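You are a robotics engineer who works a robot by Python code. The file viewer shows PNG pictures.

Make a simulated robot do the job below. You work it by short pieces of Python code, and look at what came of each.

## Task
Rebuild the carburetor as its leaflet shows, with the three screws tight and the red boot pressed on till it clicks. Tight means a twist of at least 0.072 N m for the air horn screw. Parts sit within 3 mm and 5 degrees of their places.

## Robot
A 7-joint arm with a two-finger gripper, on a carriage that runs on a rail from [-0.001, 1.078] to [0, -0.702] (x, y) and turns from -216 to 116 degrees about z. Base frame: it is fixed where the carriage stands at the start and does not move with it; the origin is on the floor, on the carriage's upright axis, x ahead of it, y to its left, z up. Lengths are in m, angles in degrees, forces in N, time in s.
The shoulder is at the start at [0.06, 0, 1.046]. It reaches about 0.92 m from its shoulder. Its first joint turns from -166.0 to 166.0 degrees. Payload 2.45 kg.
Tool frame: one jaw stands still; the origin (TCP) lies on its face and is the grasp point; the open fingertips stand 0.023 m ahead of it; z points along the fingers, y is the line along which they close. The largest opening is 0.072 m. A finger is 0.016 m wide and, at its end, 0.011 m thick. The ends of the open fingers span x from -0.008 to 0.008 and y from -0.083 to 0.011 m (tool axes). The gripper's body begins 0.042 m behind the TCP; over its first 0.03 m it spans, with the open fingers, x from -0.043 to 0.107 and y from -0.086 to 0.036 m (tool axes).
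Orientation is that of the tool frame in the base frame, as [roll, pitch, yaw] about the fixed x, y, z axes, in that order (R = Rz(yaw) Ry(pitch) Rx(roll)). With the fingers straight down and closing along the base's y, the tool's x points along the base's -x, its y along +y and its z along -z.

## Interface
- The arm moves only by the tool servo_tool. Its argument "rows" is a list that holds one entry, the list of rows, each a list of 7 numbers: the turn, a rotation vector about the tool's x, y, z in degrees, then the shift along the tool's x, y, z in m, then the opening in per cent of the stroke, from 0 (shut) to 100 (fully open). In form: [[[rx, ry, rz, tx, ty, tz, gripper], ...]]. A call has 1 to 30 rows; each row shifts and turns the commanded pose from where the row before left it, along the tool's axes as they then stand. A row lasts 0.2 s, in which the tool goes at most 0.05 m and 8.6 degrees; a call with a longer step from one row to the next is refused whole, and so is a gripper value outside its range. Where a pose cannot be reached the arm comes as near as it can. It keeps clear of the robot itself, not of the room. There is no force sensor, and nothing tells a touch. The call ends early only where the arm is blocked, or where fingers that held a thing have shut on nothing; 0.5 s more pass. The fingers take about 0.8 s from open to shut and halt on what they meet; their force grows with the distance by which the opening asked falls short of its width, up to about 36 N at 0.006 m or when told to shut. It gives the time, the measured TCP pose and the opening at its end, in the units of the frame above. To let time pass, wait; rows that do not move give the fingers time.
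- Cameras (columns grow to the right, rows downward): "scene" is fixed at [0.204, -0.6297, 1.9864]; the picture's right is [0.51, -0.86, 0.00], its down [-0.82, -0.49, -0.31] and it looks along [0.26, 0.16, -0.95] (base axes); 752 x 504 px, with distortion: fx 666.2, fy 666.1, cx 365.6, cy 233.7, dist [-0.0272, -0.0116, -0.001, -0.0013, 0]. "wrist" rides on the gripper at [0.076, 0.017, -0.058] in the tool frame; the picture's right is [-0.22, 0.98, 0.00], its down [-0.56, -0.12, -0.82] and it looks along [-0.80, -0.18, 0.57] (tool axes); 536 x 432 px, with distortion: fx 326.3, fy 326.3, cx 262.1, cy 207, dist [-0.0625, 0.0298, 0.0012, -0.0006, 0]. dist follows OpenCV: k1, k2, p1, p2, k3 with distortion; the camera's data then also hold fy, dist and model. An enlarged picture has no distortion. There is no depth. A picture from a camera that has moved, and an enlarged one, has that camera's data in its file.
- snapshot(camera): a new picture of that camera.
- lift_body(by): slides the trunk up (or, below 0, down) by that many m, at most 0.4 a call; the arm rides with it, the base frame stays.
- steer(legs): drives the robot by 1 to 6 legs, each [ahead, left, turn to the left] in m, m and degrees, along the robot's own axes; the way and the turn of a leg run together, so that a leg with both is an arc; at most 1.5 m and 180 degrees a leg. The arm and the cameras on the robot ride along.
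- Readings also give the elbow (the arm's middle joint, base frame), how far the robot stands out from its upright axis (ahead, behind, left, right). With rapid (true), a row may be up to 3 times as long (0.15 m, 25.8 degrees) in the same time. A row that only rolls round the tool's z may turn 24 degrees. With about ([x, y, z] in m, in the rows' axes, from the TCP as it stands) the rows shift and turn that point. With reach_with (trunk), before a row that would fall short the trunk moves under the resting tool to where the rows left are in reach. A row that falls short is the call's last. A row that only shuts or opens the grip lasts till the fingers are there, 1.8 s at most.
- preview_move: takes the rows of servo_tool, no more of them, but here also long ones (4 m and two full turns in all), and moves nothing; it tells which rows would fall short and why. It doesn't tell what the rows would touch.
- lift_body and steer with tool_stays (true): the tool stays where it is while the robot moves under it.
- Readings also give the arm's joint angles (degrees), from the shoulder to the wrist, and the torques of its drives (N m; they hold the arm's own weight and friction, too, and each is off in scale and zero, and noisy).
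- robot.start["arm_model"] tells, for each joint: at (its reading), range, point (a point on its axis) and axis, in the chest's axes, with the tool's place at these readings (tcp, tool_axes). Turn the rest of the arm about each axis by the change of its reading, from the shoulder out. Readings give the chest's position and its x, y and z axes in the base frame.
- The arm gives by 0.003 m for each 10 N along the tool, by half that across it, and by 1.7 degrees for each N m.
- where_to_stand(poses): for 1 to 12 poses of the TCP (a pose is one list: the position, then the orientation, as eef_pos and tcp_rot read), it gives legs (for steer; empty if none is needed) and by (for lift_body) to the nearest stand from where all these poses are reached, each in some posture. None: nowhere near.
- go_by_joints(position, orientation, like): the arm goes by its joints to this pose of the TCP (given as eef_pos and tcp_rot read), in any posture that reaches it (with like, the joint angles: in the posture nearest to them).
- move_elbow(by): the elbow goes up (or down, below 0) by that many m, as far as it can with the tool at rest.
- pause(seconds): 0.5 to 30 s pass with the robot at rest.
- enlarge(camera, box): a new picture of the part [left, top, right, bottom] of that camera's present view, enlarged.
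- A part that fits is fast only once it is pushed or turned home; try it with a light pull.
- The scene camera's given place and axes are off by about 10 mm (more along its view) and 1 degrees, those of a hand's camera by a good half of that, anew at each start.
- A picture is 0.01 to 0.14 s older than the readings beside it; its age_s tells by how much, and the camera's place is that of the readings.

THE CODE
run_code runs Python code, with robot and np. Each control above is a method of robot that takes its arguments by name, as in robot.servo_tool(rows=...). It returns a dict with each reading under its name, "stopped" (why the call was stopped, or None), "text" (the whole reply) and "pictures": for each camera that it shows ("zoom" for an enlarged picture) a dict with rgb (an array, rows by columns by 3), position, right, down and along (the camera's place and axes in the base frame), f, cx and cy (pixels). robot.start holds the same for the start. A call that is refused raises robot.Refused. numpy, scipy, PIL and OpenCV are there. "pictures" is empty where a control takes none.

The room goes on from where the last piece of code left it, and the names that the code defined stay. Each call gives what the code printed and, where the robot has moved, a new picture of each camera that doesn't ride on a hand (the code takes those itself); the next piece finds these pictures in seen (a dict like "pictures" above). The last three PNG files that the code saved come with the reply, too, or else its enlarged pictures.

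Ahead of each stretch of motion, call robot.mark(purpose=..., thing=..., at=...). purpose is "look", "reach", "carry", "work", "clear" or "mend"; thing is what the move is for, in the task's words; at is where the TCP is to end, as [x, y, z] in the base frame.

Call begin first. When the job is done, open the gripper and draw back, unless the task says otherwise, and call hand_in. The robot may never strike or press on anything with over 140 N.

Request:
begin()

```text
The code runs in /workdir/runs/start0.
time: 0.0
eef_pos: [0.094, -0.4089, 1.2587]
tcp_rot: [179.9, 0.0, -179.9]
opening: 0.0719
joint angles: [70.3, 6.8, -17.0, 91.1, -28.3, 99.0, -117.9]
joint torques: [0.92, -13.39, -0.52, -9.02, -0.12, 0.01, 0.04]
elbow: [0.077, -0.085, 1.4456]
trunk travel left (down, up): [-0.529, 0.061]
robot x, y, heading: [-0.002, -0.0018, -0.2]
stands out: [0.218, 0.228, 1.288, 0.913]
chest position: [-0.0, 0.0007, 1.0449]
chest axes: [[1.0, 0.0, 0.0], [0.0, 1.0, 0.0], [0.0, 0.0, 1.0]]
at 0 s; pictures: scene
```

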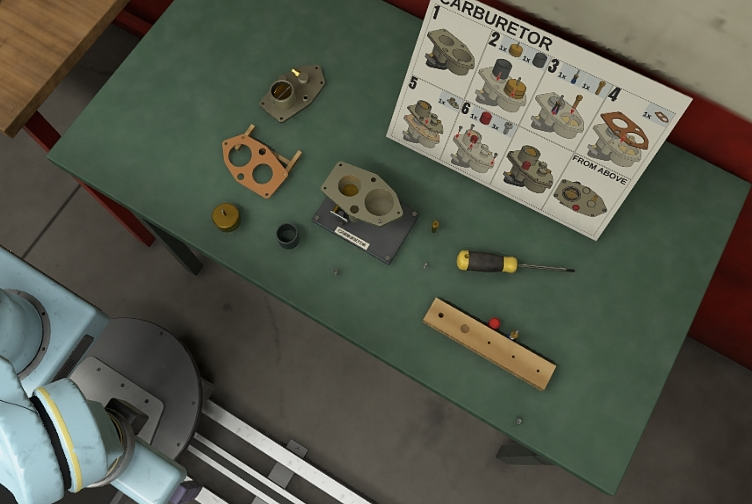

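```python
print(robot.start.keys())
print(robot.start['text'])
print(robot.start['arm_model'])
from PIL import Image
import cv2
def save(p,name):
    Image.fromarray(p['rgb']).save(name)
for i,b in enumerate([[410,0,560,110],[520,50,700,180],[380,70,520,180]]):
    r=robot.enlarge(camera='scene',box=b)
    p=r['pictures']['zoom']; print(p['rgb'].shape,{k:v for k,v in p.items() if k!='rgb'})
    save(p,f'z{i}.png')
```

```text
dict_keys(['stopped', 'text', 'time', 'eef_pos', 'tcp_rot', 'opening', 'joint angles', 'joint torques', 'elbow', 'trunk travel left (down, up)', 'robot x, y, heading', 'stands out', 'chest position', 'chest axes', 'pictures', 'arm_model'])
time: 0.0
eef_pos: [0.094, -0.4089, 1.2587]
tcp_rot: [179.9, 0.0, -179.9]
opening: 0.0719
joint angles: [70.3, 6.8, -17.0, 91.1, -28.3, 99.0, -117.9]
joint torques: [0.92, -13.39, -0.52, -9.02, -0.12, 0.01, 0.04]
elbow: [0.077, -0.085, 1.4456]
trunk travel left (down, up): [-0.529, 0.061]
robot x, y, heading: [-0.002, -0.0018, -0.2]
stands out: [0.218, 0.228, 1.288, 0.913]
chest position: [-0.0, 0.0007, 1.0449]
chest axes: [[1.0, 0.0, 0.0], [0.0, 1.0, 0.0], [0.0, 0.0, 1.0]]
{'at': [70.29, 6.84, -17.05, 91.08, -28.35, 99.02, -117.86], 'range': [[-164.0, 164.0], [-84.0, 118.0], [-147.0, 147.0], [2.0, 147.0], [-164.0, 164.0], [-164.0, 164.0], [-172.0, 172.0]], 'point': [[0.06, 0.0, -0.1684], [0.06, 0.0, 0.0], [0.0649, -0.0136, 0.1209], [0.078, -0.0835, 0.3986], [0.084, -0.1912, 0.4228], [0.0936, -0.4094, 0.3936], [0.0936, -0.4094, 0.3236]], 'axis': [[0.0, 0.0, -1.0], [0.9414, 0.3372, 0.0], [0.0402, -0.1121, 0.9929], [0.9982, 0.0483, -0.0349], [0.0433, -0.9902, -0.1325], [0.7656, -0.4047, -0.5002], [0.0, 0.0, -1.0]], 'slides': [False, False, False, False, False, False, False], 'tcp': [0.0936, -0.4094, 0.212], 'tool_axes':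 [[-1.0, 0.0, 0.0], [0.0, 1.0, 0.0], [0.0, 0.0, -1.0]]}
(503, 752, 3) {'position': array([ 0.204 , -0.6297,  1.9864]), 'right': array([ 0.5139, -0.8579,  0.    ]), 'down': array([-0.8163, -0.489 , -0.3075]), 'along': array([ 0.2638,  0.158 , -0.9515]), 'f': 3015.4, 'cx': -168.0, 'cy': 1063.9, 'age_s': 0.05}
(503, 752, 3) {'position': array([ 0.204 , -0.6297,  1.9864]), 'right': array([ 0.5139, -0.8579,  0.    ]), 'down': array([-0.8163, -0.489 , -0.3075]), 'along': array([ 0.2638,  0.158 , -0.9515]), 'f': 2543.7, 'cx': -565.9, 'cy': 708.6, 'age_s': 0.05}
(503, 752, 3) {'position': array([ 0.204 , -0.6297,  1.9864]), 'right': array([ 0.5139, -0.8579,  0.    ]), 'down': array([-0.8163, -0.489 , -0.3075]), 'along': array([ 0.2638,  0.158 , -0.9515]), 'f': 3034.6, 'cx': -9.9, 'cy': 747.8, 'age_s': 0.05}
at 0 s; pictures: z0.png, z1.png, z2.png
```

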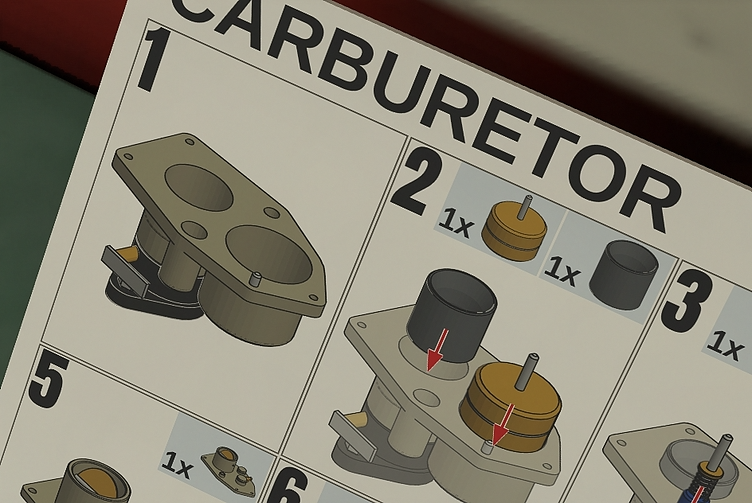

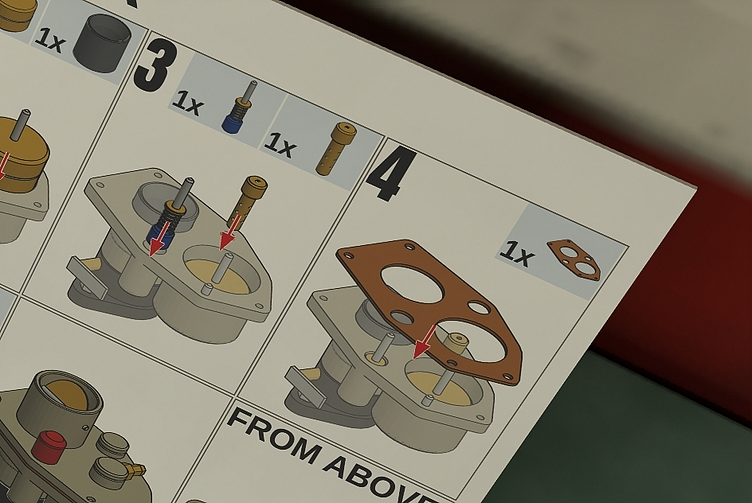

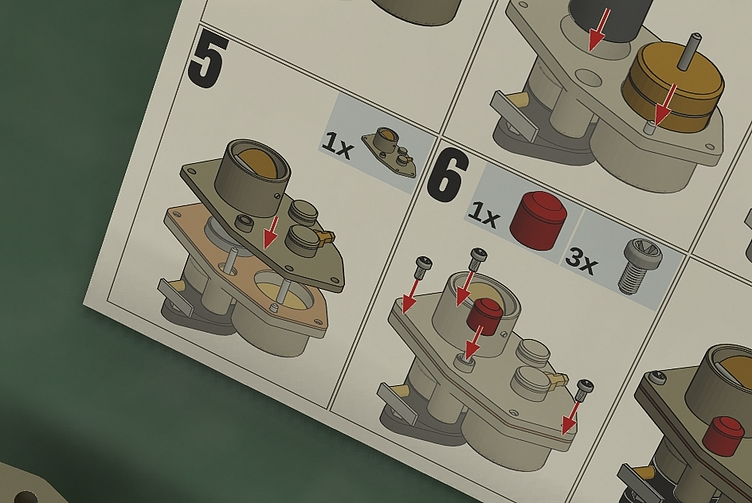

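```python
Z={}
def zoom(name,b,cam='scene'):
    r=robot.enlarge(camera=cam,box=b)
    p=r['pictures']['zoom']; Z[name]=p
    save(p,name+'.png'); return p
zoom('fin',[495,135,630,225]);zoom('body',[300,150,440,265]);zoom('gask',[205,115,320,205]);
```

```text
at 0 s; pictures: fin.png, body.png, gask.png
```

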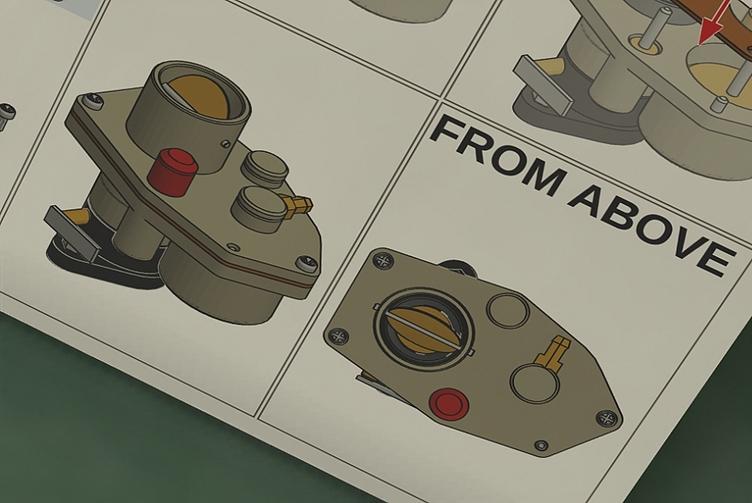

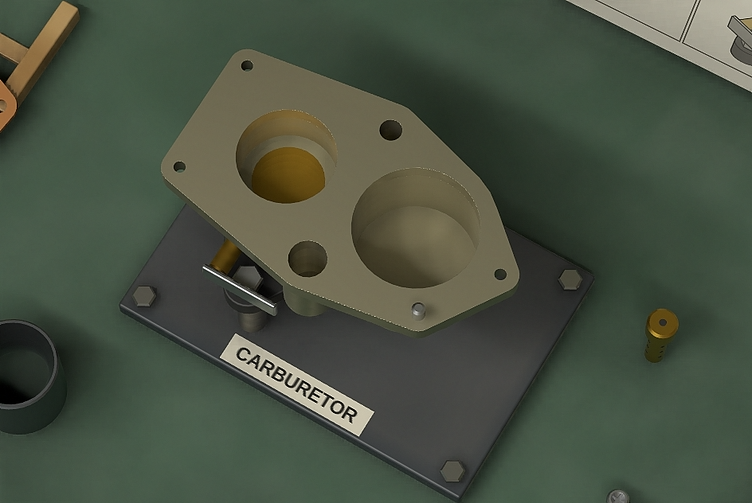

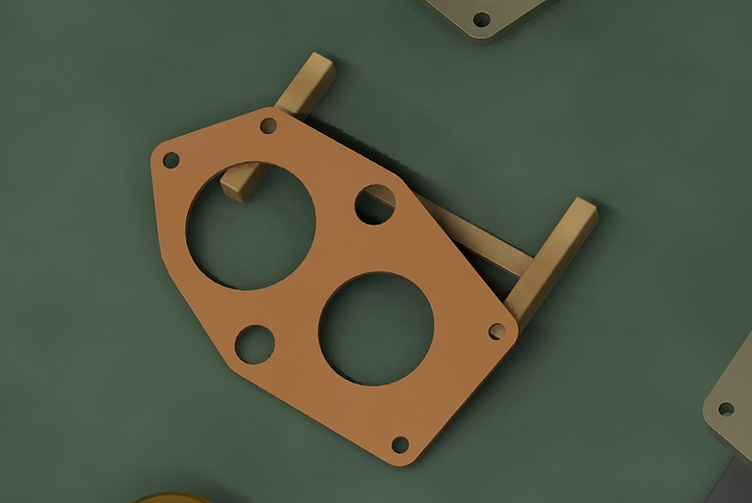

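```python
zoom('horn',[240,55,350,130]);zoom('fv',[200,190,320,270]);zoom('rack',[415,285,570,400]);
```

```text
at 0 s; pictures: horn.png, fv.png, rack.png
```

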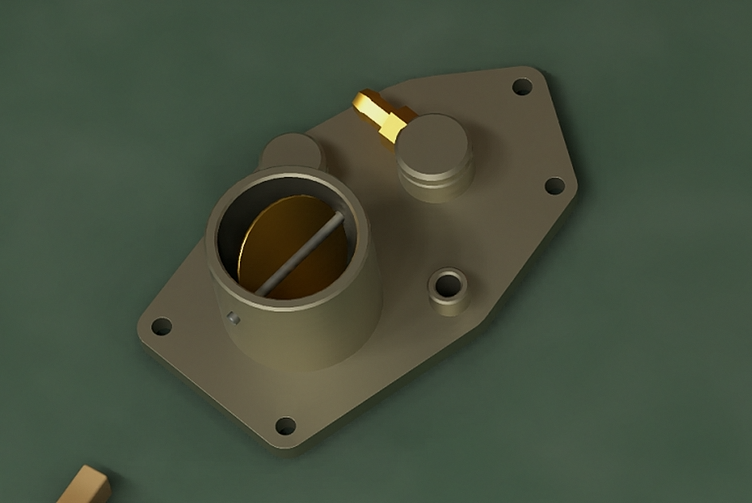

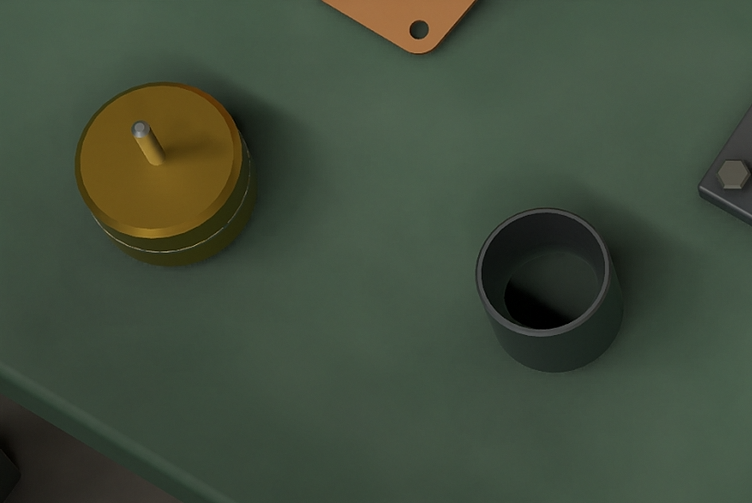

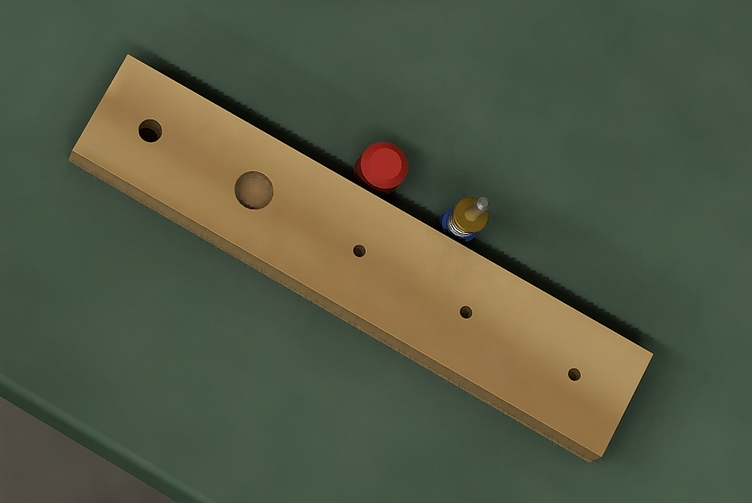

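```python
zoom('small',[320,210,450,290]);zoom('driver',[445,220,585,310]);zoom('s3',[480,390,570,450]);
```

```text
at 0 s; pictures: small.png, driver.png, s3.png
```

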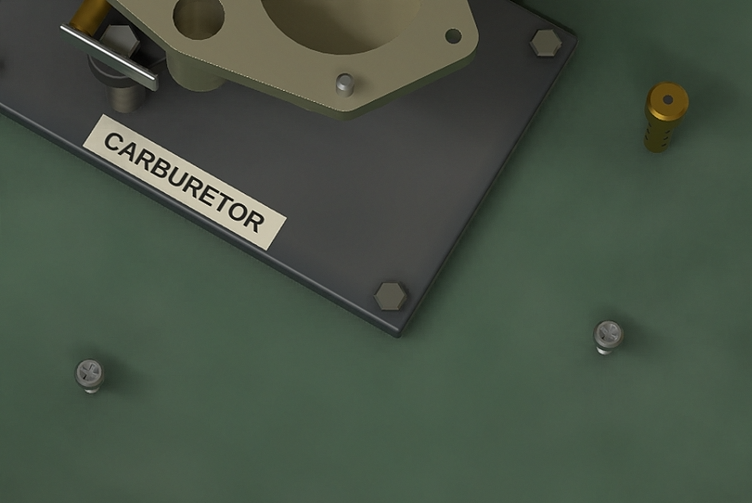

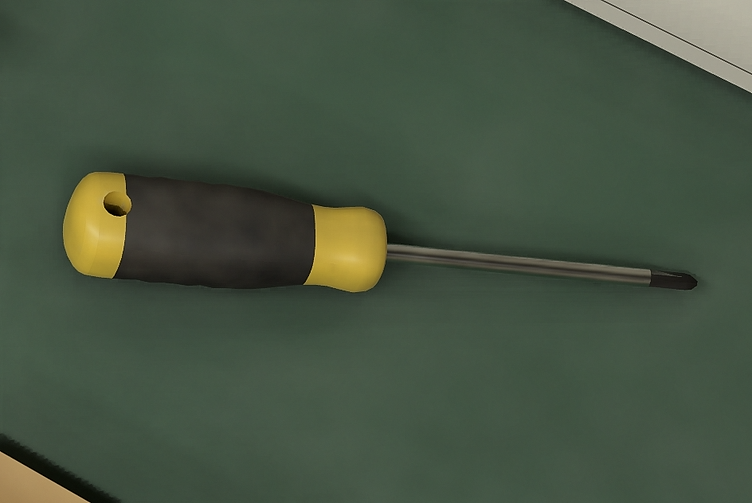

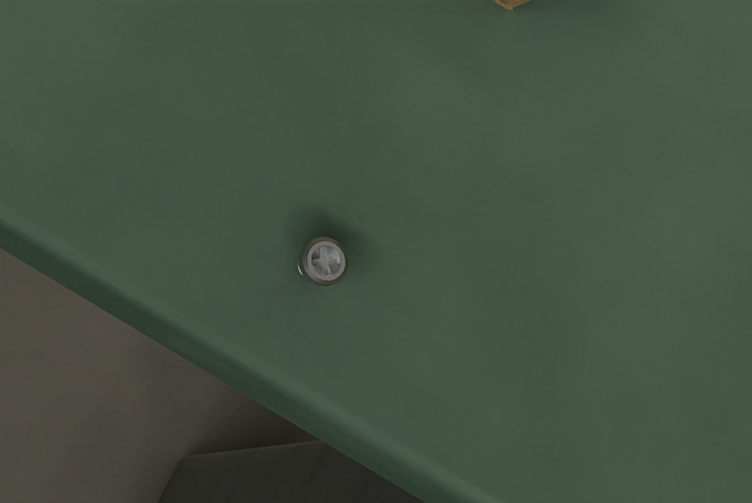

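```python
r=robot.snapshot(camera='wrist');p=r['pictures']['wrist'];print({k:v for k,v in p.items() if k!='rgb'});save(p,'w0.png');W0=p
print(r['text'])
zoom('l3',[525,60,620,145]);zoom('l6',[440,100,530,180]);
```

```text
{'position': array([ 0.0186, -0.3928,  1.3176]), 'right': array([ 2.184e-01,  9.758e-01, -9.000e-04]), 'down': array([ 0.5601, -0.1246,  0.819 ]), 'along': array([ 0.799 , -0.1794, -0.5738]), 'f': 326.3, 'cx': 262.1, 'cy': 207.0, 'fy': 326.3, 'dist': array([-0.0625,  0.0298,  0.0012, -0.0006,  0.    ]), 'model': 'radial', 'age_s': 0.05}
taken
at 0 s; pictures: w0.png, l3.png, l6.png
```

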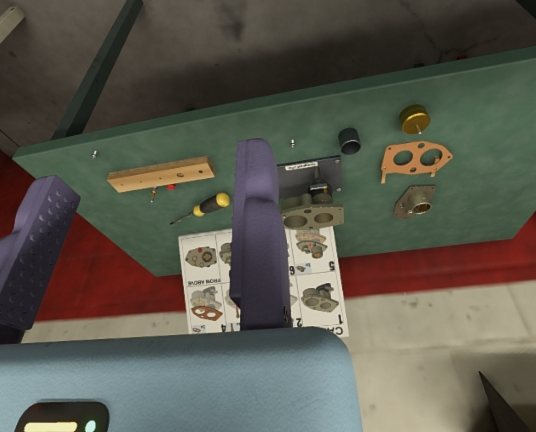

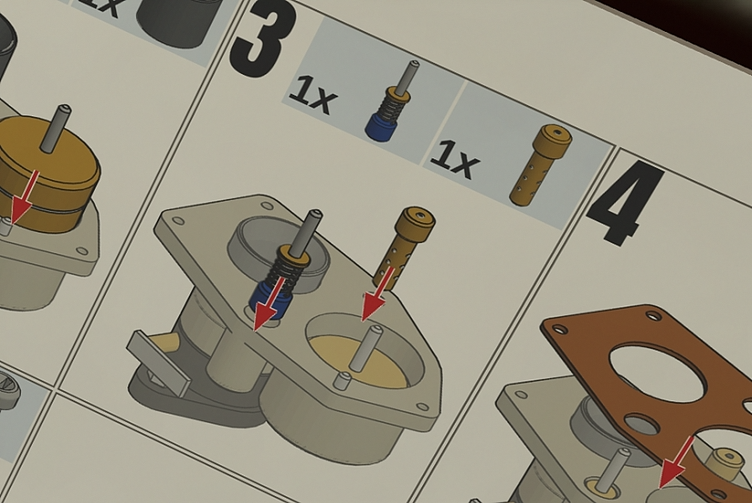

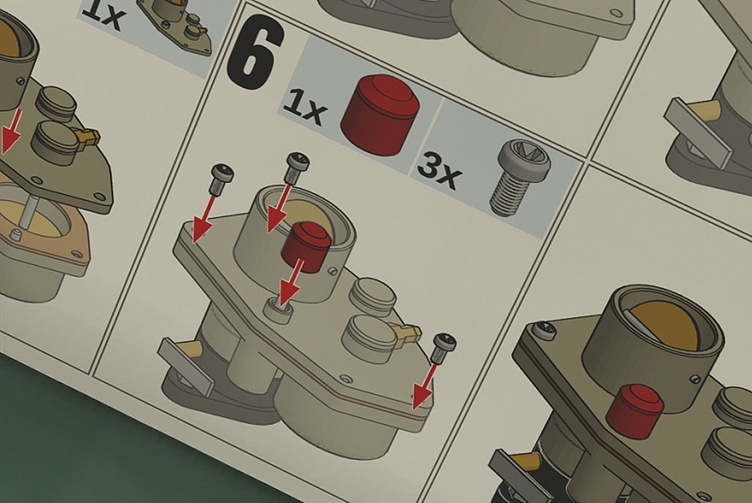

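```python
zoom('w0a',[270,115,380,245],'wrist');zoom('w0b',[365,95,475,225],'wrist');zoom('w0c',[85,135,240,235],'wrist');
for n in ['w0a','w0b','w0c']: print(Z[n]['rgb'].shape,{k:v for k,v in Z[n].items() if k!='rgb'})
```

```text
(434, 536, 3) {'position': array([ 0.0186, -0.3928,  1.3176]), 'right': array([ 2.184e-01,  9.758e-01, -9.000e-04]), 'down': array([ 0.5601, -0.1246,  0.819 ]), 'along': array([ 0.799 , -0.1794, -0.5738]), 'f': 1075.7, 'cx': 57.9, 'cy': 307.6, 'age_s': 0.05}
(434, 536, 3) {'position': array([ 0.0186, -0.3928,  1.3176]), 'right': array([ 2.184e-01,  9.758e-01, -9.000e-04]), 'down': array([ 0.5601, -0.1246,  0.819 ]), 'along': array([ 0.799 , -0.1794, -0.5738]), 'f': 1059.1, 'cx': -255.7, 'cy': 374.6, 'age_s': 0.05}
(434, 536, 3) {'position': array([ 0.0186, -0.3928,  1.3176]), 'right': array([ 2.184e-01,  9.758e-01, -9.000e-04]), 'down': array([ 0.5601, -0.1246,  0.819 ]), 'along': array([ 0.799 , -0.1794, -0.5738]), 'f': 1105.1, 'cx': 610.7, 'cy': 293.3, 'age_s': 0.05}
at 0 s; pictures: w0a.png, w0b.png, w0c.png
```

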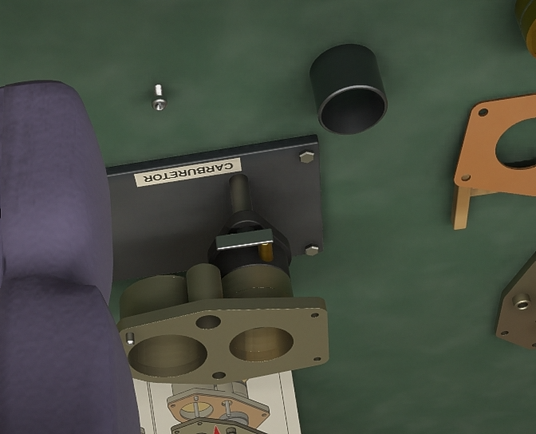

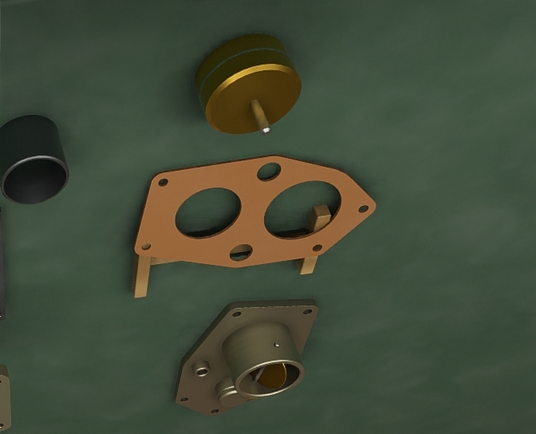

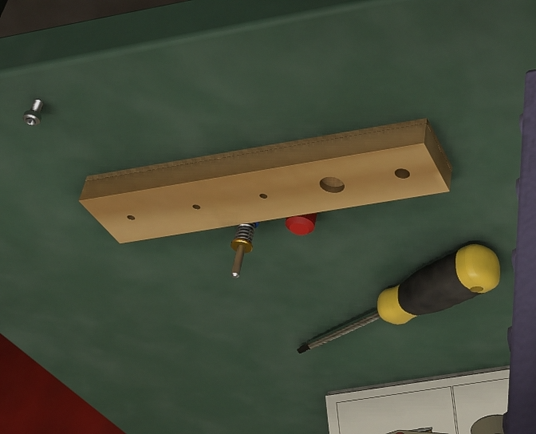

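```python
def ray(p,u,v):
    if 'dist' in p:
        K=np.array([[p['f'],0,p['cx']],[0,p['fy'],p['cy']],[0,0,1]])
        x,y=cv2.undistortPoints(np.array([[[u,v]]],float),K,np.array(p['dist']))[0,0]
    else: x,y=(u-p['cx'])/p['f'],(v-p['cy'])/p['f']
    d=p['right']*x+p['down']*y+p['along']
    return np.array(p['position']),d/np.linalg.norm(d)
def tri(rs):
    A=np.zeros((3,3));b=np.zeros(3)
    for o,d in rs:
        M=np.eye(3)-np.outer(d,d);A+=M;b+=M@o
    X=np.linalg.solve(A,b)
    return X,[np.linalg.norm(np.cross(X-o,d)) for o,d in rs]
def onz(r,z):
    o,d=r;return o+d*(z-o[2])/d[2]
np.set_printoptions(precision=4,suppress=True,linewidth=150)
obs0={
'b_h1':[('body',179.5,166.5),('w0a',315,315)],
'b_h2':[('body',246.5,65.5),('w0a',317.5,358.5)],
'b_pump':[('body',307.5,258.5),('w0a',208.5,322)],
'b_tube':[('body',391,130),('w0a',219,375.5)],
'b_vent':[('body',287,156),('w0a',261.5,344)],
'bolt1':[('body',144,296),('w0a',307,157.5)],
'sA':[('small',90,372),('w0a',159.5,105)],
'vent':[('fv',543,272),('w0a',352,109.5)],
'fl_top':[('fv',141,129),('w0b',266,130)],
'g_tip':[('gask',171,160),('w0b',363.5,209)],
'g_dow':[('gask',268,125.5),('w0b',317.5,248)],
'g_h1':[('gask',497,331),('w0b',146.5,246.5)],
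'g_h2':[('gask',400,445),('w0b',163.5,182.5)],
'h_h2':[('horn',161.5,326.5),('w0b',308,311.5)],
'h_h1':[('horn',285.5,426),('w0b',237,313.5)],
'h_dow':[('horn',554.5,186),('w0b',184.5,399)],
'r1':[('rack',150,130.5),('w0c',402,173.5)],
'r3':[('rack',359,251),('w0c',263,196)],
'r5':[('rack',574,374.5),('w0c',131,217.5)],
'sC':[('s3',326,261),('w0c',32,120)],
'pump_top':[('rack',482,203),('w0c',235,275)],
'drv_tip':[('driver',697,282),('w0c',297,351)],
}
for k,o in obs0.items():
    X,e=tri([ray(Z[n],u,v) for n,u,v in o]);print(k,X,np.round(e[0],4))
```

```text
b_h1 [ 0.5146 -0.3649  0.9867] 0.003
b_h2 [ 0.5624 -0.3645  0.9851] 0.0029
b_pump [ 0.5088 -0.4229  0.9862] 0.0042
b_tube [ 0.5685 -0.4229  0.9848] 0.0042
b_vent [ 0.5394 -0.3957  0.9851] 0.0037
bolt1 [ 0.4889 -0.3575  0.8963] 0.0039
sA [ 0.4248 -0.4344  0.9004] 0.0056
vent [ 0.4328 -0.335   0.919 ] 0.0029
fl_top [ 0.407  -0.2281  0.936 ] 0.0002
g_tip [ 0.5236 -0.1453  0.895 ] 0.0004
g_dow [ 0.5487 -0.1662  0.8985] 0.0001
g_h1 [ 0.5275 -0.2658  0.8962] 0.002
g_h2 [ 0.4806 -0.2593  0.891 ] 0.0018
h_h2 [ 0.6285 -0.153   0.8865] 0.0005
h_h1 [ 0.6206 -0.1986  0.8864] 0.0011
h_dow [ 0.7236 -0.2202  0.8833] 0.002
r1 [ 0.4534 -0.6212  0.8987] 0.009
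r3 [ 0.4557 -0.7104  0.8964] 0.0103
r5 [ 0.4579 -0.8003  0.8944] 0.0114
sC [ 0.3736 -0.8108  0.8892] 0.0125
pump_top [ 0.4876 -0.7388  0.9269] 0.0101
drv_tip [ 0.6445 -0.7821  0.8792] 0.0096
at 0 s; pictures: none, as the robot has not moved
```

```python
zoom('f0',[190,125,330,340],'wrist');zoom('f1',[0,160,110,350],'wrist');zoom('f2',[215,125,305,200],'wrist');
for i in range(3):
    r=robot.snapshot(camera='wrist');print(r.keys())
```

```text
dict_keys(['stopped', 'text', 'taken', 'pictures'])
dict_keys(['stopped', 'text', 'taken', 'pictures'])
dict_keys(['stopped', 'text', 'taken', 'pictures'])
at 0 s; pictures: f0.png, f1.png, f2.png
```

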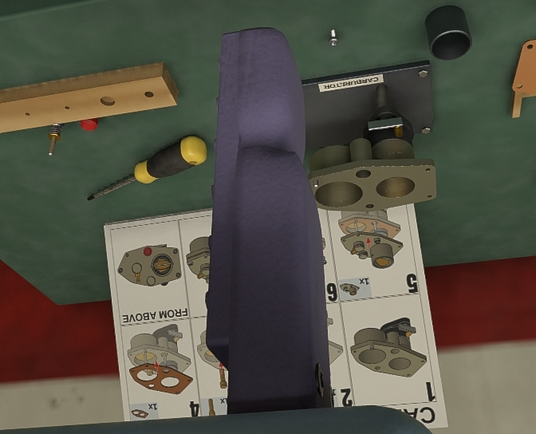

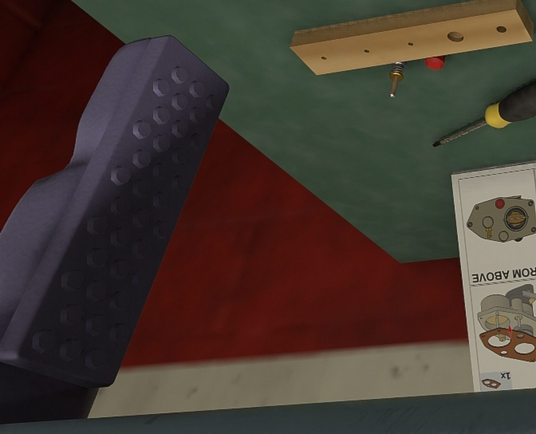

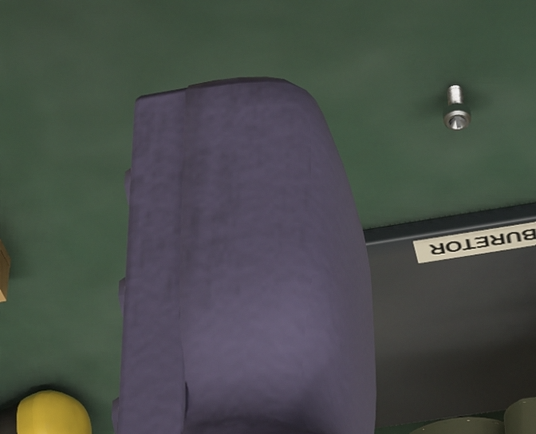

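```python
from scipy.spatial.transform import Rotation as Rot
def proj(p,X):
    X=np.atleast_2d(X)-p['position']
    z=X@p['along'];x=X@p['right']/z;y=X@p['down']/z
    if 'dist' in p:
        k1,k2,p1,p2,k3=p['dist'];r2=x*x+y*y;s=1+k1*r2+k2*r2*r2
        x,y=x*s+2*p1*x*y+p2*(r2+2*x*x),y*s+p1*(r2+2*y*y)+2*p2*x*y
    return np.c_[x*p['f']+p['cx'],y*p.get('fy',p['f'])+p['cy']]
def Rof(e): return Rot.from_euler('xyz',e,degrees=True).as_matrix()
s=robot.start;R0=Rof(s['tcp_rot']);P0=np.array(s['eef_pos']);print(s['tcp_rot'],s['eef_pos'])
print('cam in tool',R0.T@(W0['position']-P0),R0.T@W0['right'],R0.T@W0['down'],R0.T@W0['along'])
for n,pts in [('f2',[[.008,0,.023],[.008,.011,.023],[-.008,0,.023],[-.008,.011,.023]]),('f1',[[.008,-.072,.023],[-.008,-.072,.023],[.008,-.083,.023]]),('f0',[[.008,0,.023],[.008,0,0],[.008,0,-.02]])]:
    print(n,proj(Z[n],np.array(pts)@R0.T+P0))
def zc(name,u,v,cam='scene',k=6):
    w,h=(752,504) if cam=='scene' else (536,432)
    hw,hh=w/k/2,h/k/2
    u=min(max(u,hw),w-hw);v=min(max(v,hh),h-hh)
    return zoom(name,[int(round(u-hw)),int(round(v-hh)),int(round(u+hw)),int(round(v+hh))],cam)
S0=robot.start['pictures']['scene']
for n,u,v in [('S_horn',293,93),('S_gask',257,162),('S_fv',258,226),('S_sC',520,421),('S_sA',345,262),('S_drv',516,263),('S_body',362,193),('S_tube',425,243),('S_pump',500,330)]:
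    zc(n,u,v)
```

```text
[179.9, 0.0, -179.9] [0.094, -0.4089, 1.2587]
cam in tool [ 0.0754  0.0163 -0.0589] [-0.2201  0.9754  0.0026] [-0.5599 -0.1241 -0.8192] [-0.7987 -0.1818  0.5735]
f2 [[263.7812 -20.0961]
 [461.3899 -55.0039]
 [322.2718 178.4062]
 [498.8493 150.8606]]
f1 [[197.4271  -6.1573]
 [260.5196  55.0792]
 [139.5073   4.0743]]
f0 [[266.498   -6.6893]
 [265.2508 104.011 ]
 [263.8279 230.2931]]
at 0 s; pictures: S_body.png, S_tube.png, S_pump.png
```

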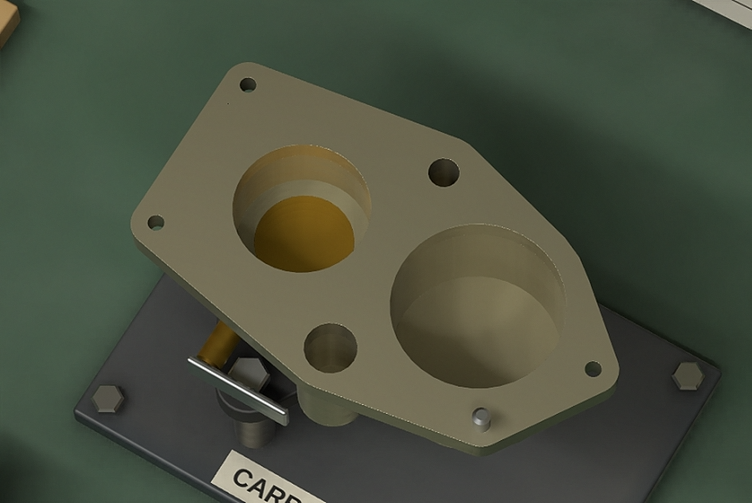

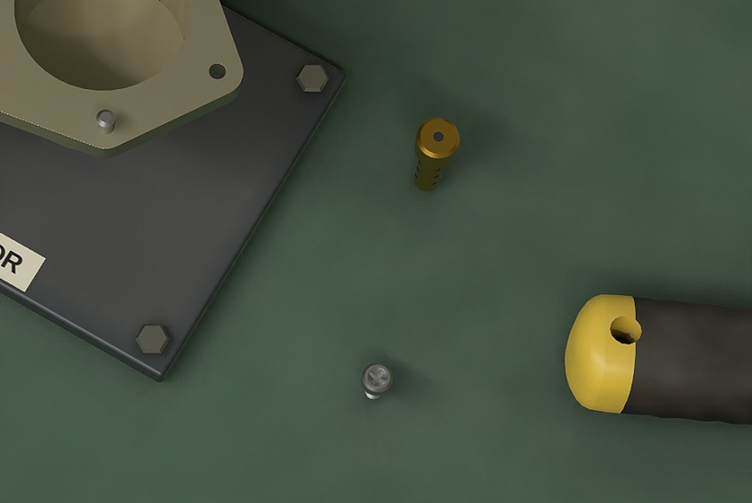

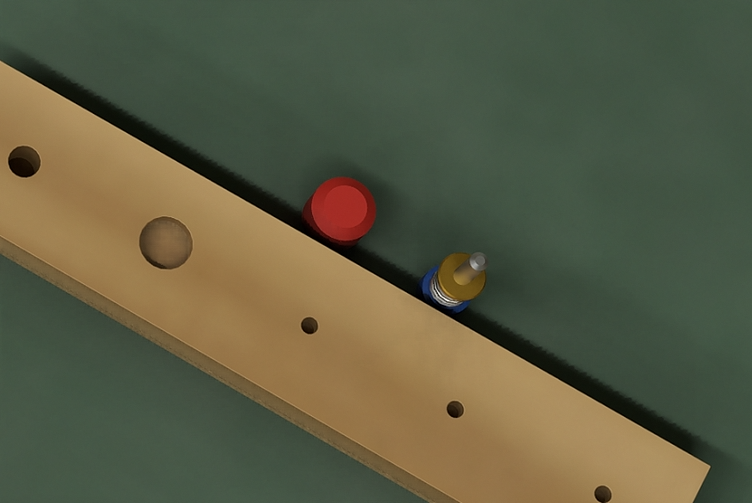

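```python
from scipy.optimize import least_squares
from scipy.ndimage import map_coordinates,gaussian_filter
Z['W0']=W0;Z['S0']=S0
def Rc(p):
    U,_,Vt=np.linalg.svd(np.c_[p['right'],p['down'],p['along']]);return U@Vt
# nominal mount (tool frame)
al=np.array([-0.7987,-0.1805,0.5735]);al/=np.linalg.norm(al)
rt=np.array([al[1],-al[0],0]);rt/=np.linalg.norm(rt);dn=np.cross(al,rt)
RM=np.c_[rt,dn,al];PM=np.array([0.076,0.017,-0.058]);print(RM.T)
CAL={'s':np.zeros(6),'w':np.zeros(6)};VC={}
def isw(p): return p['rgb'].shape[1]==536
def vkey(p): return tuple(np.round(np.r_[p['position'],p['along']],4))
def toolpose(p,vc=None):
    R=Rc(p)@RM.T;P=p['position']-R@PM
    c=(VC if vc is None else vc).get(vkey(p))
    if c is not None: R=Rot.from_rotvec(c[3:]).as_matrix()@R;P=P+c[:3]
    return P,R
def cam(n,cal=None,vc=None):
    p=Z[n] if isinstance(n,str) else n;cal=cal or CAL;q=dict(p)
    if isw(p):
        P,R=toolpose(p,vc);c=cal['w']
        pos=P+R@(PM+c[:3]);M=R@Rot.from_rotvec(c[3:]).as_matrix()@RM
    else:
        c=cal['s'];pos=p['position']+c[:3];M=Rot.from_rotvec(c[3:]).as_matrix()@Rc(p)
    q.update(position=pos,right=M[:,0],down=M[:,1],along=M[:,2]);return q
def camT(n,cal=None):
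    p=Z[n] if isinstance(n,str) else n;c=(cal or CAL)['w'];q=dict(p);M=Rot.from_rotvec(c[3:]).as_matrix()@RM
    q.update(position=PM+c[:3],right=M[:,0],down=M[:,1],along=M[:,2]);return q
def circ(n,u,v,r,z,win=None,arc=(0,360),it=3,sig=0.8,c=None,pol=0):
    c=c or cam(n);img=np.stack([gaussian_filter(c['rgb'][...,i].astype(float),sig) for i in range(3)],-1)
    C=onz(ray(c,u,v),z);px=np.linalg.norm(C-c['position'])/c['f'];win=win or max(0.25*r,4*px)
    a=np.radians(np.linspace(arc[0],arc[1],120,endpoint=False));e=np.c_[np.cos(a),np.sin(a),0*a]
    for k in range(it):
        t=np.arange(-win,win,px/4)+r
        P=C+e[:,None,:]*t[None,:,None];uv=proj(c,P.reshape(-1,3))
        I=np.stack([map_coordinates(img[...,i],[uv[:,1],uv[:,0]],order=3,mode='nearest').reshape(len(a),-1) for i in range(3)],-1)
        G=np.gradient(I,axis=1);g=np.linalg.norm(G,axis=2) if pol==0 else pol*G.sum(2)
        j=g.argmax(1);E=P[np.arange(len(a)),j]
        f=least_squares(lambda x:(np.linalg.norm(E[:,:2]-x[:2],axis=1)-x[2])/px,[C[0],C[1],r],loss='cauchy',f_scale=0.5,x_scale=px)
        C=np.r_[f.x[:2],z];r=f.x[2];win=max(win*0.5,2.5*px)
    return proj(c,C)[0],r,np.median(np.abs(f.fun)),C
def ring(C,r,N=60):
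    a=np.linspace(0,2*np.pi,N);return np.array(C)+r*np.c_[np.cos(a),np.sin(a),0*a]
def draw(n,polys,out='ov.png',k=2,c=None,crop=None):
    c=c or cam(n);im=cv2.resize(c['rgb'],None,fx=k,fy=k,interpolation=cv2.INTER_CUBIC).copy()
    for P in polys:
        uv=(proj(c,P)+0.5)*k-0.5
        if len(uv)==1: cv2.drawMarker(im,tuple(int(x) for x in np.round(uv[0])),(255,0,255),cv2.MARKER_CROSS,10,1)
        else: cv2.polylines(im,[np.round(uv*16).astype(np.int32)],False,(0,255,255),1,cv2.LINE_AA,4)
    if crop: im=im[crop[1]*k:crop[3]*k,crop[0]*k:crop[2]*k]
    Image.fromarray(im).save(out)
OBS={k:list(v) for k,v in obs0.items()}
RAD={}
def addc(k,n,u,v,r,z,**kw):
    uv,rr,e,C=circ(n,u,v,r,z,**kw);print(k,n,np.round(uv,1),'r %.5f e %.2f'%(rr,e),C)
    key=vkey(Z[n]);OBS[k]=[o for o in OBS.get(k,[]) if vkey(Z[o[0]])!=key]+[(n,uv[0],uv[1])];RAD[k]=rr
for k,u,v,r in [('b_h1',155.5,222.5,.002),('b_h2',247.5,85,.002),('b_h3',593,369.5,.002),('b_pump',330,348,.007),('b_tube',443.5,172.5,.004),('b_vent',302,208,.018),('b_bowl',478,305,.023)]:
    addc(k,'S_body',u,v,r,0.986,win=0.001)
for k,r in [('b_h1',.002),('b_h2',.002),('b_pump',.007),('b_tube',.004),('b_vent',.018)]:
    n,u,v=obs0[k][1];addc(k,n,u,v,r,0.986,win=0.0015)
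addc('b_bowl','w0a',167,355,.023,.986,win=.002)
for k,r,z in [('g_tip',.0025,.895),('g_dow',.0025,.895),('g_h1',.0025,.895),('g_h2',.0025,.895),('h_h1',.0025,.89),('h_h2',.0025,.89),('h_dow',.0025,.89),('r1',.0042,.9),('r3',.0023,.9),('r5',.0023,.9),('vent',.0177,.92)]:
    for n,u,v in obs0[k]: addc(k,n,u,v,r,z,win=.0012)
```

```text
[[-0.2204  0.9754  0.    ]
 [-0.5596 -0.1265 -0.8191]
 [-0.7989 -0.1806  0.5737]]
b_h1 S_body [155.5 222.4] r 0.00223 e 0.06 [ 0.5141 -0.3677  0.986 ]
b_h2 S_body [247.5  84.6] r 0.00220 e 0.19 [ 0.5614 -0.3678  0.986 ]
b_h3 S_body [592.7 368.8] r 0.00222 e 0.00 [ 0.5385 -0.4903  0.986 ]
b_pump S_body [330.1 347.7] r 0.00713 e 0.01 [ 0.5075 -0.4269  0.986 ]
b_tube S_body [443.3 172.3] r 0.00418 e 0.01 [ 0.5667 -0.427   0.986 ]
b_vent S_body [301. 208.] r 0.01865 e 0.24 [ 0.5379 -0.3993  0.986 ]
b_bowl S_body [477.4 305.4] r 0.02361 e 0.25 [ 0.5382 -0.4546  0.986 ]
b_h1 w0a [314.3 314.7] r 0.00207 e 0.03 [ 0.5171 -0.3622  0.986 ]
b_h2 w0a [316.8 358.6] r 0.00204 e 0.13 [ 0.5627 -0.3621  0.986 ]
b_pump w0a [207.8 321.8] r 0.00679 e 0.02 [ 0.5114 -0.4193  0.986 ]
b_tube w0a [218.4 374.9] r 0.00397 e 0.01 [ 0.5685 -0.4192  0.986 ]
b_vent w0a [260.8 344.1] r 0.01792 e 0.24 [ 0.5403 -0.3925  0.986 ]
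b_bowl w0a [167. 356.] r 0.02270 e 0.24 [ 0.5413 -0.4459  0.986 ]
g_tip gask [170.6 159.9] r 0.00280 e 0.25 [ 0.5235 -0.1447  0.895 ]
g_tip w0b [363.1 208.6] r 0.00279 e 0.25 [ 0.5231 -0.1461  0.895 ]
g_dow gask [268.1 125.5] r 0.00284 e 0.25 [ 0.5498 -0.1647  0.895 ]
g_dow w0b [316.9 247.5] r 0.00280 e 0.25 [ 0.5527 -0.1646  0.895 ]
g_h1 gask [496.6 331.1] r 0.00282 e 0.24 [ 0.5275 -0.2674  0.895 ]
g_h1 w0b [145.8 246.4] r 0.00278 e 0.24 [ 0.5296 -0.2638  0.895 ]
g_h2 gask [399.8 444.5] r 0.00279 e 0.24 [ 0.4795 -0.2624  0.895 ]
g_h2 w0b [162.7 182. ] r 0.00271 e 0.25 [ 0.4765 -0.2591  0.895 ]
h_h1 horn [285.2 425.8] r 0.00277 e 0.02 [ 0.6191 -0.2011  0.89  ]
h_h1 w0b [236.3 313.8] r 0.00255 e 0.01 [ 0.6163 -0.1993  0.89  ]
h_h2 horn [161.2 326.4] r 0.00277 e 0.04 [ 0.6271 -0.1551  0.89  ]
h_h2 w0b [307.1 311.4] r 0.00258 e 0.02 [ 0.6236 -0.155   0.89  ]
h_dow horn [554.3 185.8] r 0.00275 e 0.20 [ 0.7202 -0.2247  0.89  ]
h_dow w0b [183.8 399. ] r 0.00249 e 0.25 [ 0.7137 -0.2213  0.89  ]
r1 rack [149.8 130.2] r 0.00445 e 0.01 [ 0.4481 -0.6286  0.9   ]
r1 w0c [401.8 173.1] r 0.00423 e 0.01 [ 0.4577 -0.6135  0.9   ]
r3 rack [358.9 250.4] r 0.00229 e 0.01 [ 0.4485 -0.718   0.9   ]
r3 w0c [263.  195.7] r 0.00211 e 0.02 [ 0.4588 -0.7002  0.9   ]
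r5 rack [573.9 374. ] r 0.00230 e 0.01 [ 0.4489 -0.8075  0.9   ]
r5 w0c [130.6 217.1] r 0.00216 e 0.04 [ 0.4599 -0.7871  0.9   ]
vent fv [542.5 274.1] r 0.01746 e 0.58 [ 0.4314 -0.3385  0.92  ]
vent w0a [352.5 109.7] r 0.01716 e 0.40 [ 0.4332 -0.332   0.92  ]
at 0 s; pictures: none, as the robot has not moved
```

```python
def circ(n,u,v,r,z,win=None,arc=(0,360),it=3,sig=0.8,c=None,pol=0,fixr=False):
    c=c or cam(n);img=np.stack([gaussian_filter(c['rgb'][...,i].astype(float),sig) for i in range(3)],-1)
    C=onz(ray(c,u,v),z);px=np.linalg.norm(C-c['position'])/c['f'];win=win or max(0.25*r,4*px)
    a=np.radians(np.linspace(arc[0],arc[1],120,endpoint=False));e=np.c_[np.cos(a),np.sin(a),0*a]
    for k in range(it):
        t=np.arange(-win,win,px/4)+r
        P=C+e[:,None,:]*t[None,:,None];uv=proj(c,P.reshape(-1,3))
        I=np.stack([map_coordinates(img[...,i],[uv[:,1],uv[:,0]],order=3,mode='nearest').reshape(len(a),-1) for i in range(3)],-1)
        G=np.gradient(I,axis=1);g=np.linalg.norm(G,axis=2) if pol==0 else pol*G.sum(2)
        j=g[:,1:-1].argmax(1)+1;ii=np.arange(len(a));g0,g1,g2=g[ii,j-1],g[ii,j],g[ii,j+1]
        d=np.clip(0.5*(g0-g2)/(g0-2*g1+g2-1e-12),-1,1);E=P[ii,j]+e*(d*px/4)[:,None]
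        r0=r
        f=least_squares(lambda x:(np.linalg.norm(E[:,:2]-x[:2],axis=1)-(r0 if fixr else x[2]))/px,[C[0],C[1],r],loss='cauchy',f_scale=0.5 if k else 1.5,x_scale=px)
        C=np.r_[f.x[:2],z];r=r0 if fixr else f.x[2];win=max(win*0.5,2.5*px)
    return proj(c,C)[0],r,np.median(np.abs(f.fun)),C
import io,contextlib
zz={'b':.986,'g':.895,'h':.89,'r':.9,'v':.92}
with contextlib.redirect_stdout(io.StringIO()):
    for k in list(RAD):
        for n,u,v in list(OBS[k]): addc(k,n,u,v,RAD[k],zz[k[0]],win=.0012)
addc('h_tip','horn',522,87,.0027,.89,win=.001)
addc('g_bowl','gask',251,225,.0215,.895,win=.002);addc('g_vent','gask',376,328,.019,.895,win=.002);addc('g_pump','gask',375,204,.007,.895,win=.001);addc('g_tube','gask',255,344,.0065,.895,win=.001)
addc('g_bowl','w0b',303,210,.0215,.895,win=.002);addc('g_vent','w0b',208,213,.019,.895,win=.002);addc('g_pump','w0b',241,252,.007,.895,win=.001);addc('g_tube','w0b',269,171,.0065,.895,win=.001)
FING=[('f2',137,97,[.008,0,.023]),('f1',171,35,[.008,-.072,.023]),('f1',229,85,[-.008,-.072,.023])]
LEVEL=[['b_h1','b_h2','b_h3','b_pump','b_tube','b_vent','b_bowl'],['h_h1','h_h2','h_dow','h_tip'],['r1','r3','r5']]
PT={};SIG={}
def BA(verbose=True,sp=0.0004,sr=np.radians(0.08),sf=0.0007):
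    ks=[k for k in OBS if len(OBS[k])>1 or any(k in L for L in LEVEL)]
    for k in ks:
        if k not in PT: PT[k]=tri([ray(cam(n),u,v) for n,u,v in OBS[k]])[0] if len(OBS[k])>1 else onz(ray(cam(OBS[k][0][0]),*OBS[k][0][1:]),zz[k[0]])
    byv={}
    for i,k in enumerate(ks):
        for n,u,v in OBS[k]: byv.setdefault(n,[]).append((i,u,v,0.5 if k in RAD else 1.2))
    byv={n:np.array(v) for n,v in byv.items()}
    vs=sorted({vkey(Z[n]) for n in byv if isw(Z[n])})
    x0=np.r_[CAL['s'],CAL['w'],np.concatenate([VC.get(v,np.zeros(6)) for v in vs]),np.concatenate([PT[k] for k in ks])]
    def un(x): return {'s':x[:6],'w':x[6:12]},{v:x[12+6*i:18+6*i] for i,v in enumerate(vs)},x[12+6*len(vs):].reshape(-1,3)
    def res(x,rep=False):
        cal,vc,X=un(x);r=[cal['s']/np.r_[.012,.012,.02,[np.radians(1)]*3],cal['w']/np.r_[[.007]*3,[np.radians(.6)]*3]]
        for v in vs: r.append(vc[v]/np.r_[[sp]*3,[sr]*3])
        for n,o in byv.items():
            c=cam(n,cal,vc);Xi=X[o[:,0].astype(int)];d=proj(c,Xi)-o[:,1:3]
            sg=np.hypot(o[:,3],0.00006*c['f']/np.linalg.norm(Xi-c['position'],axis=1));e=d/sg[:,None]
            r.append((e/(1+(e/3)**2)**0.25).ravel())
            if rep:
                for oi,di,ei in zip(o,d,e):
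                    if np.abs(ei).max()>2.5: print('  big',n,ks[int(oi[0])],di)
        for n,u,v,Xt in FING:
            o,d=ray(camT(n,cal),u,v);e=np.cross(np.array(Xt)-o,d);r.append(e/sf)
            if rep: print('  finger',np.linalg.norm(e))
        for L in LEVEL:
            z=X[[ks.index(k) for k in L if k in ks],2];r.append((z-z.mean())/0.00005)
        return np.concatenate(r)
    f=least_squares(res,x0,x_scale=0.001,method='lm');cal,vc,X=un(f.x);CAL.update(cal);VC.update(vc)
    sd=np.sqrt(np.diag(np.linalg.pinv(f.jac.T@f.jac)));sc,_,sX=un(sd)
    for k,x,s_ in zip(ks,X,sX): PT[k]=x;SIG[k]=s_
    print('cost',2*f.cost,'n',len(f.fun)-len(x0));res(f.x,True)
    for c in 'sw': print(c,cal[c][:3]*1000,np.degrees(cal[c][3:]),'+-',sc[c][:3]*1000,np.degrees(sc[c][3:]))
    if verbose:
        for v in vs: print(np.array(v[:3]),vc[v][:3]*1000,np.degrees(vc[v][3:]))
        for k in ks: print(k,PT[k],np.round(SIG[k]*1000,1),len(OBS[k]))
BA()
```

```text
h_tip horn [521.8  86.6] r 0.00275 e 0.14 [ 0.7423 -0.2001  0.89  ]
g_bowl gask [251.9 225.6] r 0.02193 e 1.04 [ 0.5178 -0.1802  0.895 ]
g_vent gask [375.7 327.6] r 0.01904 e 1.35 [ 0.5088 -0.2338  0.895 ]
g_pump gask [374.6 204.1] r 0.00687 e 0.55 [ 0.5443 -0.2097  0.895 ]
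g_tube gask [254.3 344.1] r 0.00660 e 0.43 [ 0.4843 -0.204   0.895 ]
g_bowl w0b [300.8 211.8] r 0.02160 e 1.21 [ 0.5182 -0.18    0.895 ]
g_vent w0b [207.4 213. ] r 0.01965 e 1.44 [ 0.5077 -0.2318  0.895 ]
g_pump w0b [240.5 252.2] r 0.00693 e 0.67 [ 0.5472 -0.2082  0.895 ]
g_tube w0b [268.6 171.4] r 0.00650 e 0.55 [ 0.4807 -0.2035  0.895 ]
cost 12.493325393089773 n 48
  finger 0.0002466703237579064
  finger 0.0005228992416596814
  finger 0.0007566195675496541
s [  8.4398  -2.9467 -10.2714] [ 0.8793 -0.9247  0.1847] +- [ 7.5819  6.6305 16.0966] [0.2145 0.4274 0.4461]
w [4.7701 7.1339 0.4849] [-0.4804 -0.0765 -0.1352] +- [1.3537 1.1025 1.2381] [0.1965 0.2728 0.4421]
[ 0.0186 -0.3928  1.3176] [-0.0094  0.0033  0.0041] [ 0.0095 -0.001  -0.0024]
b_h1 [ 0.544  -0.3489  0.9657] [13.3  4.1  8.9] 2
b_h2 [ 0.5926 -0.3487  0.9657] [14.6  4.5  8.9] 2
b_pump [ 0.5372 -0.4096  0.9657] [13.1  4.   8.9] 2
b_tube [ 0.5979 -0.4093  0.9657] [14.7  4.4  8.9] 2
b_vent [ 0.5684 -0.3811  0.9657] [13.9  4.2  8.9] 2
bolt1 [ 0.5212 -0.3389  0.8658] [13.1  4.2 11.5] 2
sA [ 0.4541 -0.4201  0.8692] [11.3  3.6 11.3] 2
vent [ 0.4631 -0.3155  0.8877] [11.6  4.  10.8] 2
fl_top [ 0.4378 -0.2013  0.9028] [11.1  5.8 10.6] 2
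g_tip [ 0.5584 -0.1142  0.8639] [14.4  8.3 11.7] 2
g_dow [ 0.5839 -0.137   0.8689] [14.9  7.9 11.6] 2
g_h1 [ 0.5615 -0.2422  0.8663] [14.2  5.7 11.5] 2
g_h2 [ 0.5145 -0.2343  0.8573] [13.1  5.6 11.8] 2
h_h2 [ 0.6657 -0.1241  0.8595] [17.1  8.6 11.9] 2
h_h1 [ 0.6572 -0.172   0.8595] [16.8  7.6 11.9] 2
h_dow [ 0.7621 -0.1955  0.8595] [19.5  7.7 11.9] 2
r1 [ 0.4786 -0.6138  0.875 ] [11.9  6.7 11. ] 2
r3 [ 0.4789 -0.7046  0.875 ] [12.   8.6 11. ] 2
r5 [ 0.4793 -0.7954  0.875 ] [12.1 10.7 11. ] 2
sC [ 0.3926 -0.806   0.8699] [10.  10.7 11.1] 2
pump_top [ 0.5101 -0.7333  0.9086] [12.7  9.3 10.3] 2
drv_tip [ 0.6708 -0.776   0.8607] [16.9 10.9 11.7] 2
b_h3 [ 0.5688 -0.474   0.9657] [13.9  4.7  8.9] 1
b_bowl [ 0.5686 -0.4377  0.9657] [13.9  4.3  8.9] 2
h_tip [ 0.7853 -0.1697  0.8595] [20.1  8.3 11.9] 1
g_bowl [ 0.5523 -0.1513  0.8644] [14.1  7.4 11.7] 2
g_vent [ 0.5435 -0.2061  0.8619] [13.8  6.3 11.7] 2
g_pump [ 0.5783 -0.1833  0.8684] [14.7  6.9 11.6] 2
g_tube [ 0.5195 -0.1734  0.8572] [13.3  6.8 11.8] 2
at 0 s; pictures: none, as the robot has not moved
```

```python
def Rdown(psi):
    a=np.radians(psi);return np.array([[np.cos(a),np.sin(a),0],[np.sin(a),-np.cos(a),0],[0,0,-1.]])
def eul(R): return list(Rot.from_matrix(R).as_euler('xyz',degrees=True))
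ps=[[.44,-.2,.92,180,0,180],[.69,-.16,.91,180,0,200],[.39,-.81,.89,180,0,180],[.51,-.73,.92,180,0,180],[.57,-.41,1.0,180,0,180],[.57,-.41,1.2,180,0,180],[.58,-.63,.89,180,0,130]]
print(robot.where_to_stand(poses=ps)['text'])
AM=robot.start['arm_model']
def FK(q,chest):
    pts=np.array(AM['point']);ax=np.array(AM['axis']);R=np.eye(3);t=np.zeros(3);J=[]
    for i in range(7):
        a=R@ax[i];p=R@pts[i]+t;J.append((p+chest,a))
        Ri=Rot.from_rotvec(a/np.linalg.norm(a)*np.radians(q[i]-AM['at'][i])).as_matrix();R=Ri@R;t=Ri@(t-p)+p
    return R@np.array(AM['tcp'])+t+chest,R@np.array(AM['tool_axes']).T,J
for k,o in {'lf_bl':[('S0',387,136),('W0',333,228)],'lf_br':[('S0',597,240),('W0',179,237)],'lf_tr':[('S0',691,99),('W0',189,345)],'t_fr':[('S0',611,493),('W0',14,157)]}.items():
    print(k,tri([ray(cam(n),u,v) for n,u,v in o]))
print(robot.preview_move(rows=[[[0,0,30,-0.3,0.1,0.1,100]]]))
```

```text
legs: [[0.0003, -0.3743, 0.0]]
by: 0.0
lf_bl (array([ 0.7082, -0.3668,  0.9062]), [np.float64(0.006469135639255783), np.float64(0.006469135639255751)])
lf_br (array([ 0.7447, -0.7852,  0.8572]), [np.float64(0.0009642957621397697), np.float64(0.0009642957621396897)])
lf_tr (array([ 0.8922, -0.7812,  1.1176]), [np.float64(0.002873448759240652), np.float64(0.002873448759240537)])
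t_fr (array([ 0.3711, -0.9861,  0.8508]), [np.float64(0.0008325438256664278), np.float64(0.0008325438256664462)])
{'stopped': None, 'text': 'every row is in reach', 'every row is in reach': '', 'pictures': {}}
at 0 s; pictures: scene
```

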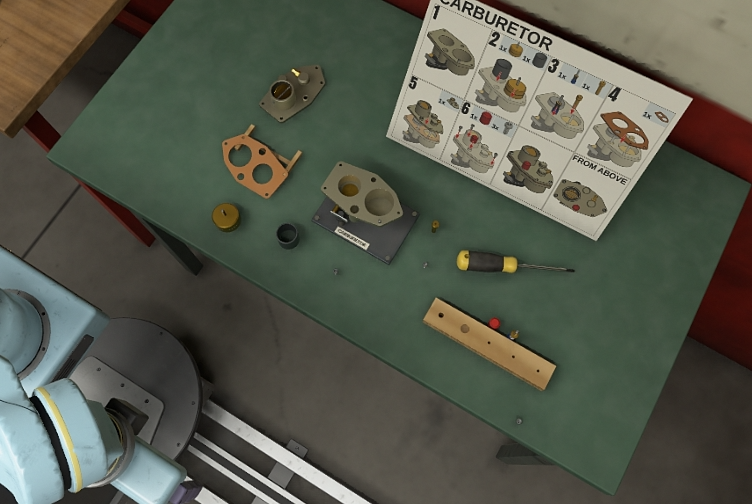

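```python
robot.mark(purpose='reach',thing='float',at=[0.094,-0.78,1.259])
r=robot.steer(legs=[[0,-0.37,0]]);print(r['text']);LAST=r
def snap(n,camn='wrist'):
    p=robot.snapshot(camera=camn)['pictures'][camn];Z[n]=p;save(p,n+'.png');return p
p=snap('W1');print(toolpose(p),r['pictures'].keys())
```

```text
time: 2.6
eef_pos: [0.0945, -0.7741, 1.2589]
tcp_rot: [179.9, 0.0, -179.9]
opening: 0.0719
joint angles: [70.3, 6.8, -17.0, 91.1, -28.3, 99.0, -117.9]
joint torques: [0.89, -13.57, -0.58, -8.92, -0.08, -0.03, 0.05]
elbow: [0.0784, -0.4463, 1.4447]
trunk travel left (down, up): [-0.529, 0.061]
robot x, y, heading: [-0.0009, -0.3699, -0.4]
stands out: [0.218, 0.228, 1.652, 0.548]
chest position: [0.0002, -0.3641, 1.0464]
chest axes: [[1.0, 0.0, 0.0], [0.0, 1.0, 0.0001], [0.0, -0.0001, 1.0]]
(array([ 0.0948, -0.7746,  1.259 ]), array([[-1.    , -0.003 , -0.0001],
       [-0.003 ,  1.    , -0.0003],
       [ 0.0001, -0.0003, -1.    ]])) dict_keys([])
at 3 s; pictures: scene, W1.png
```

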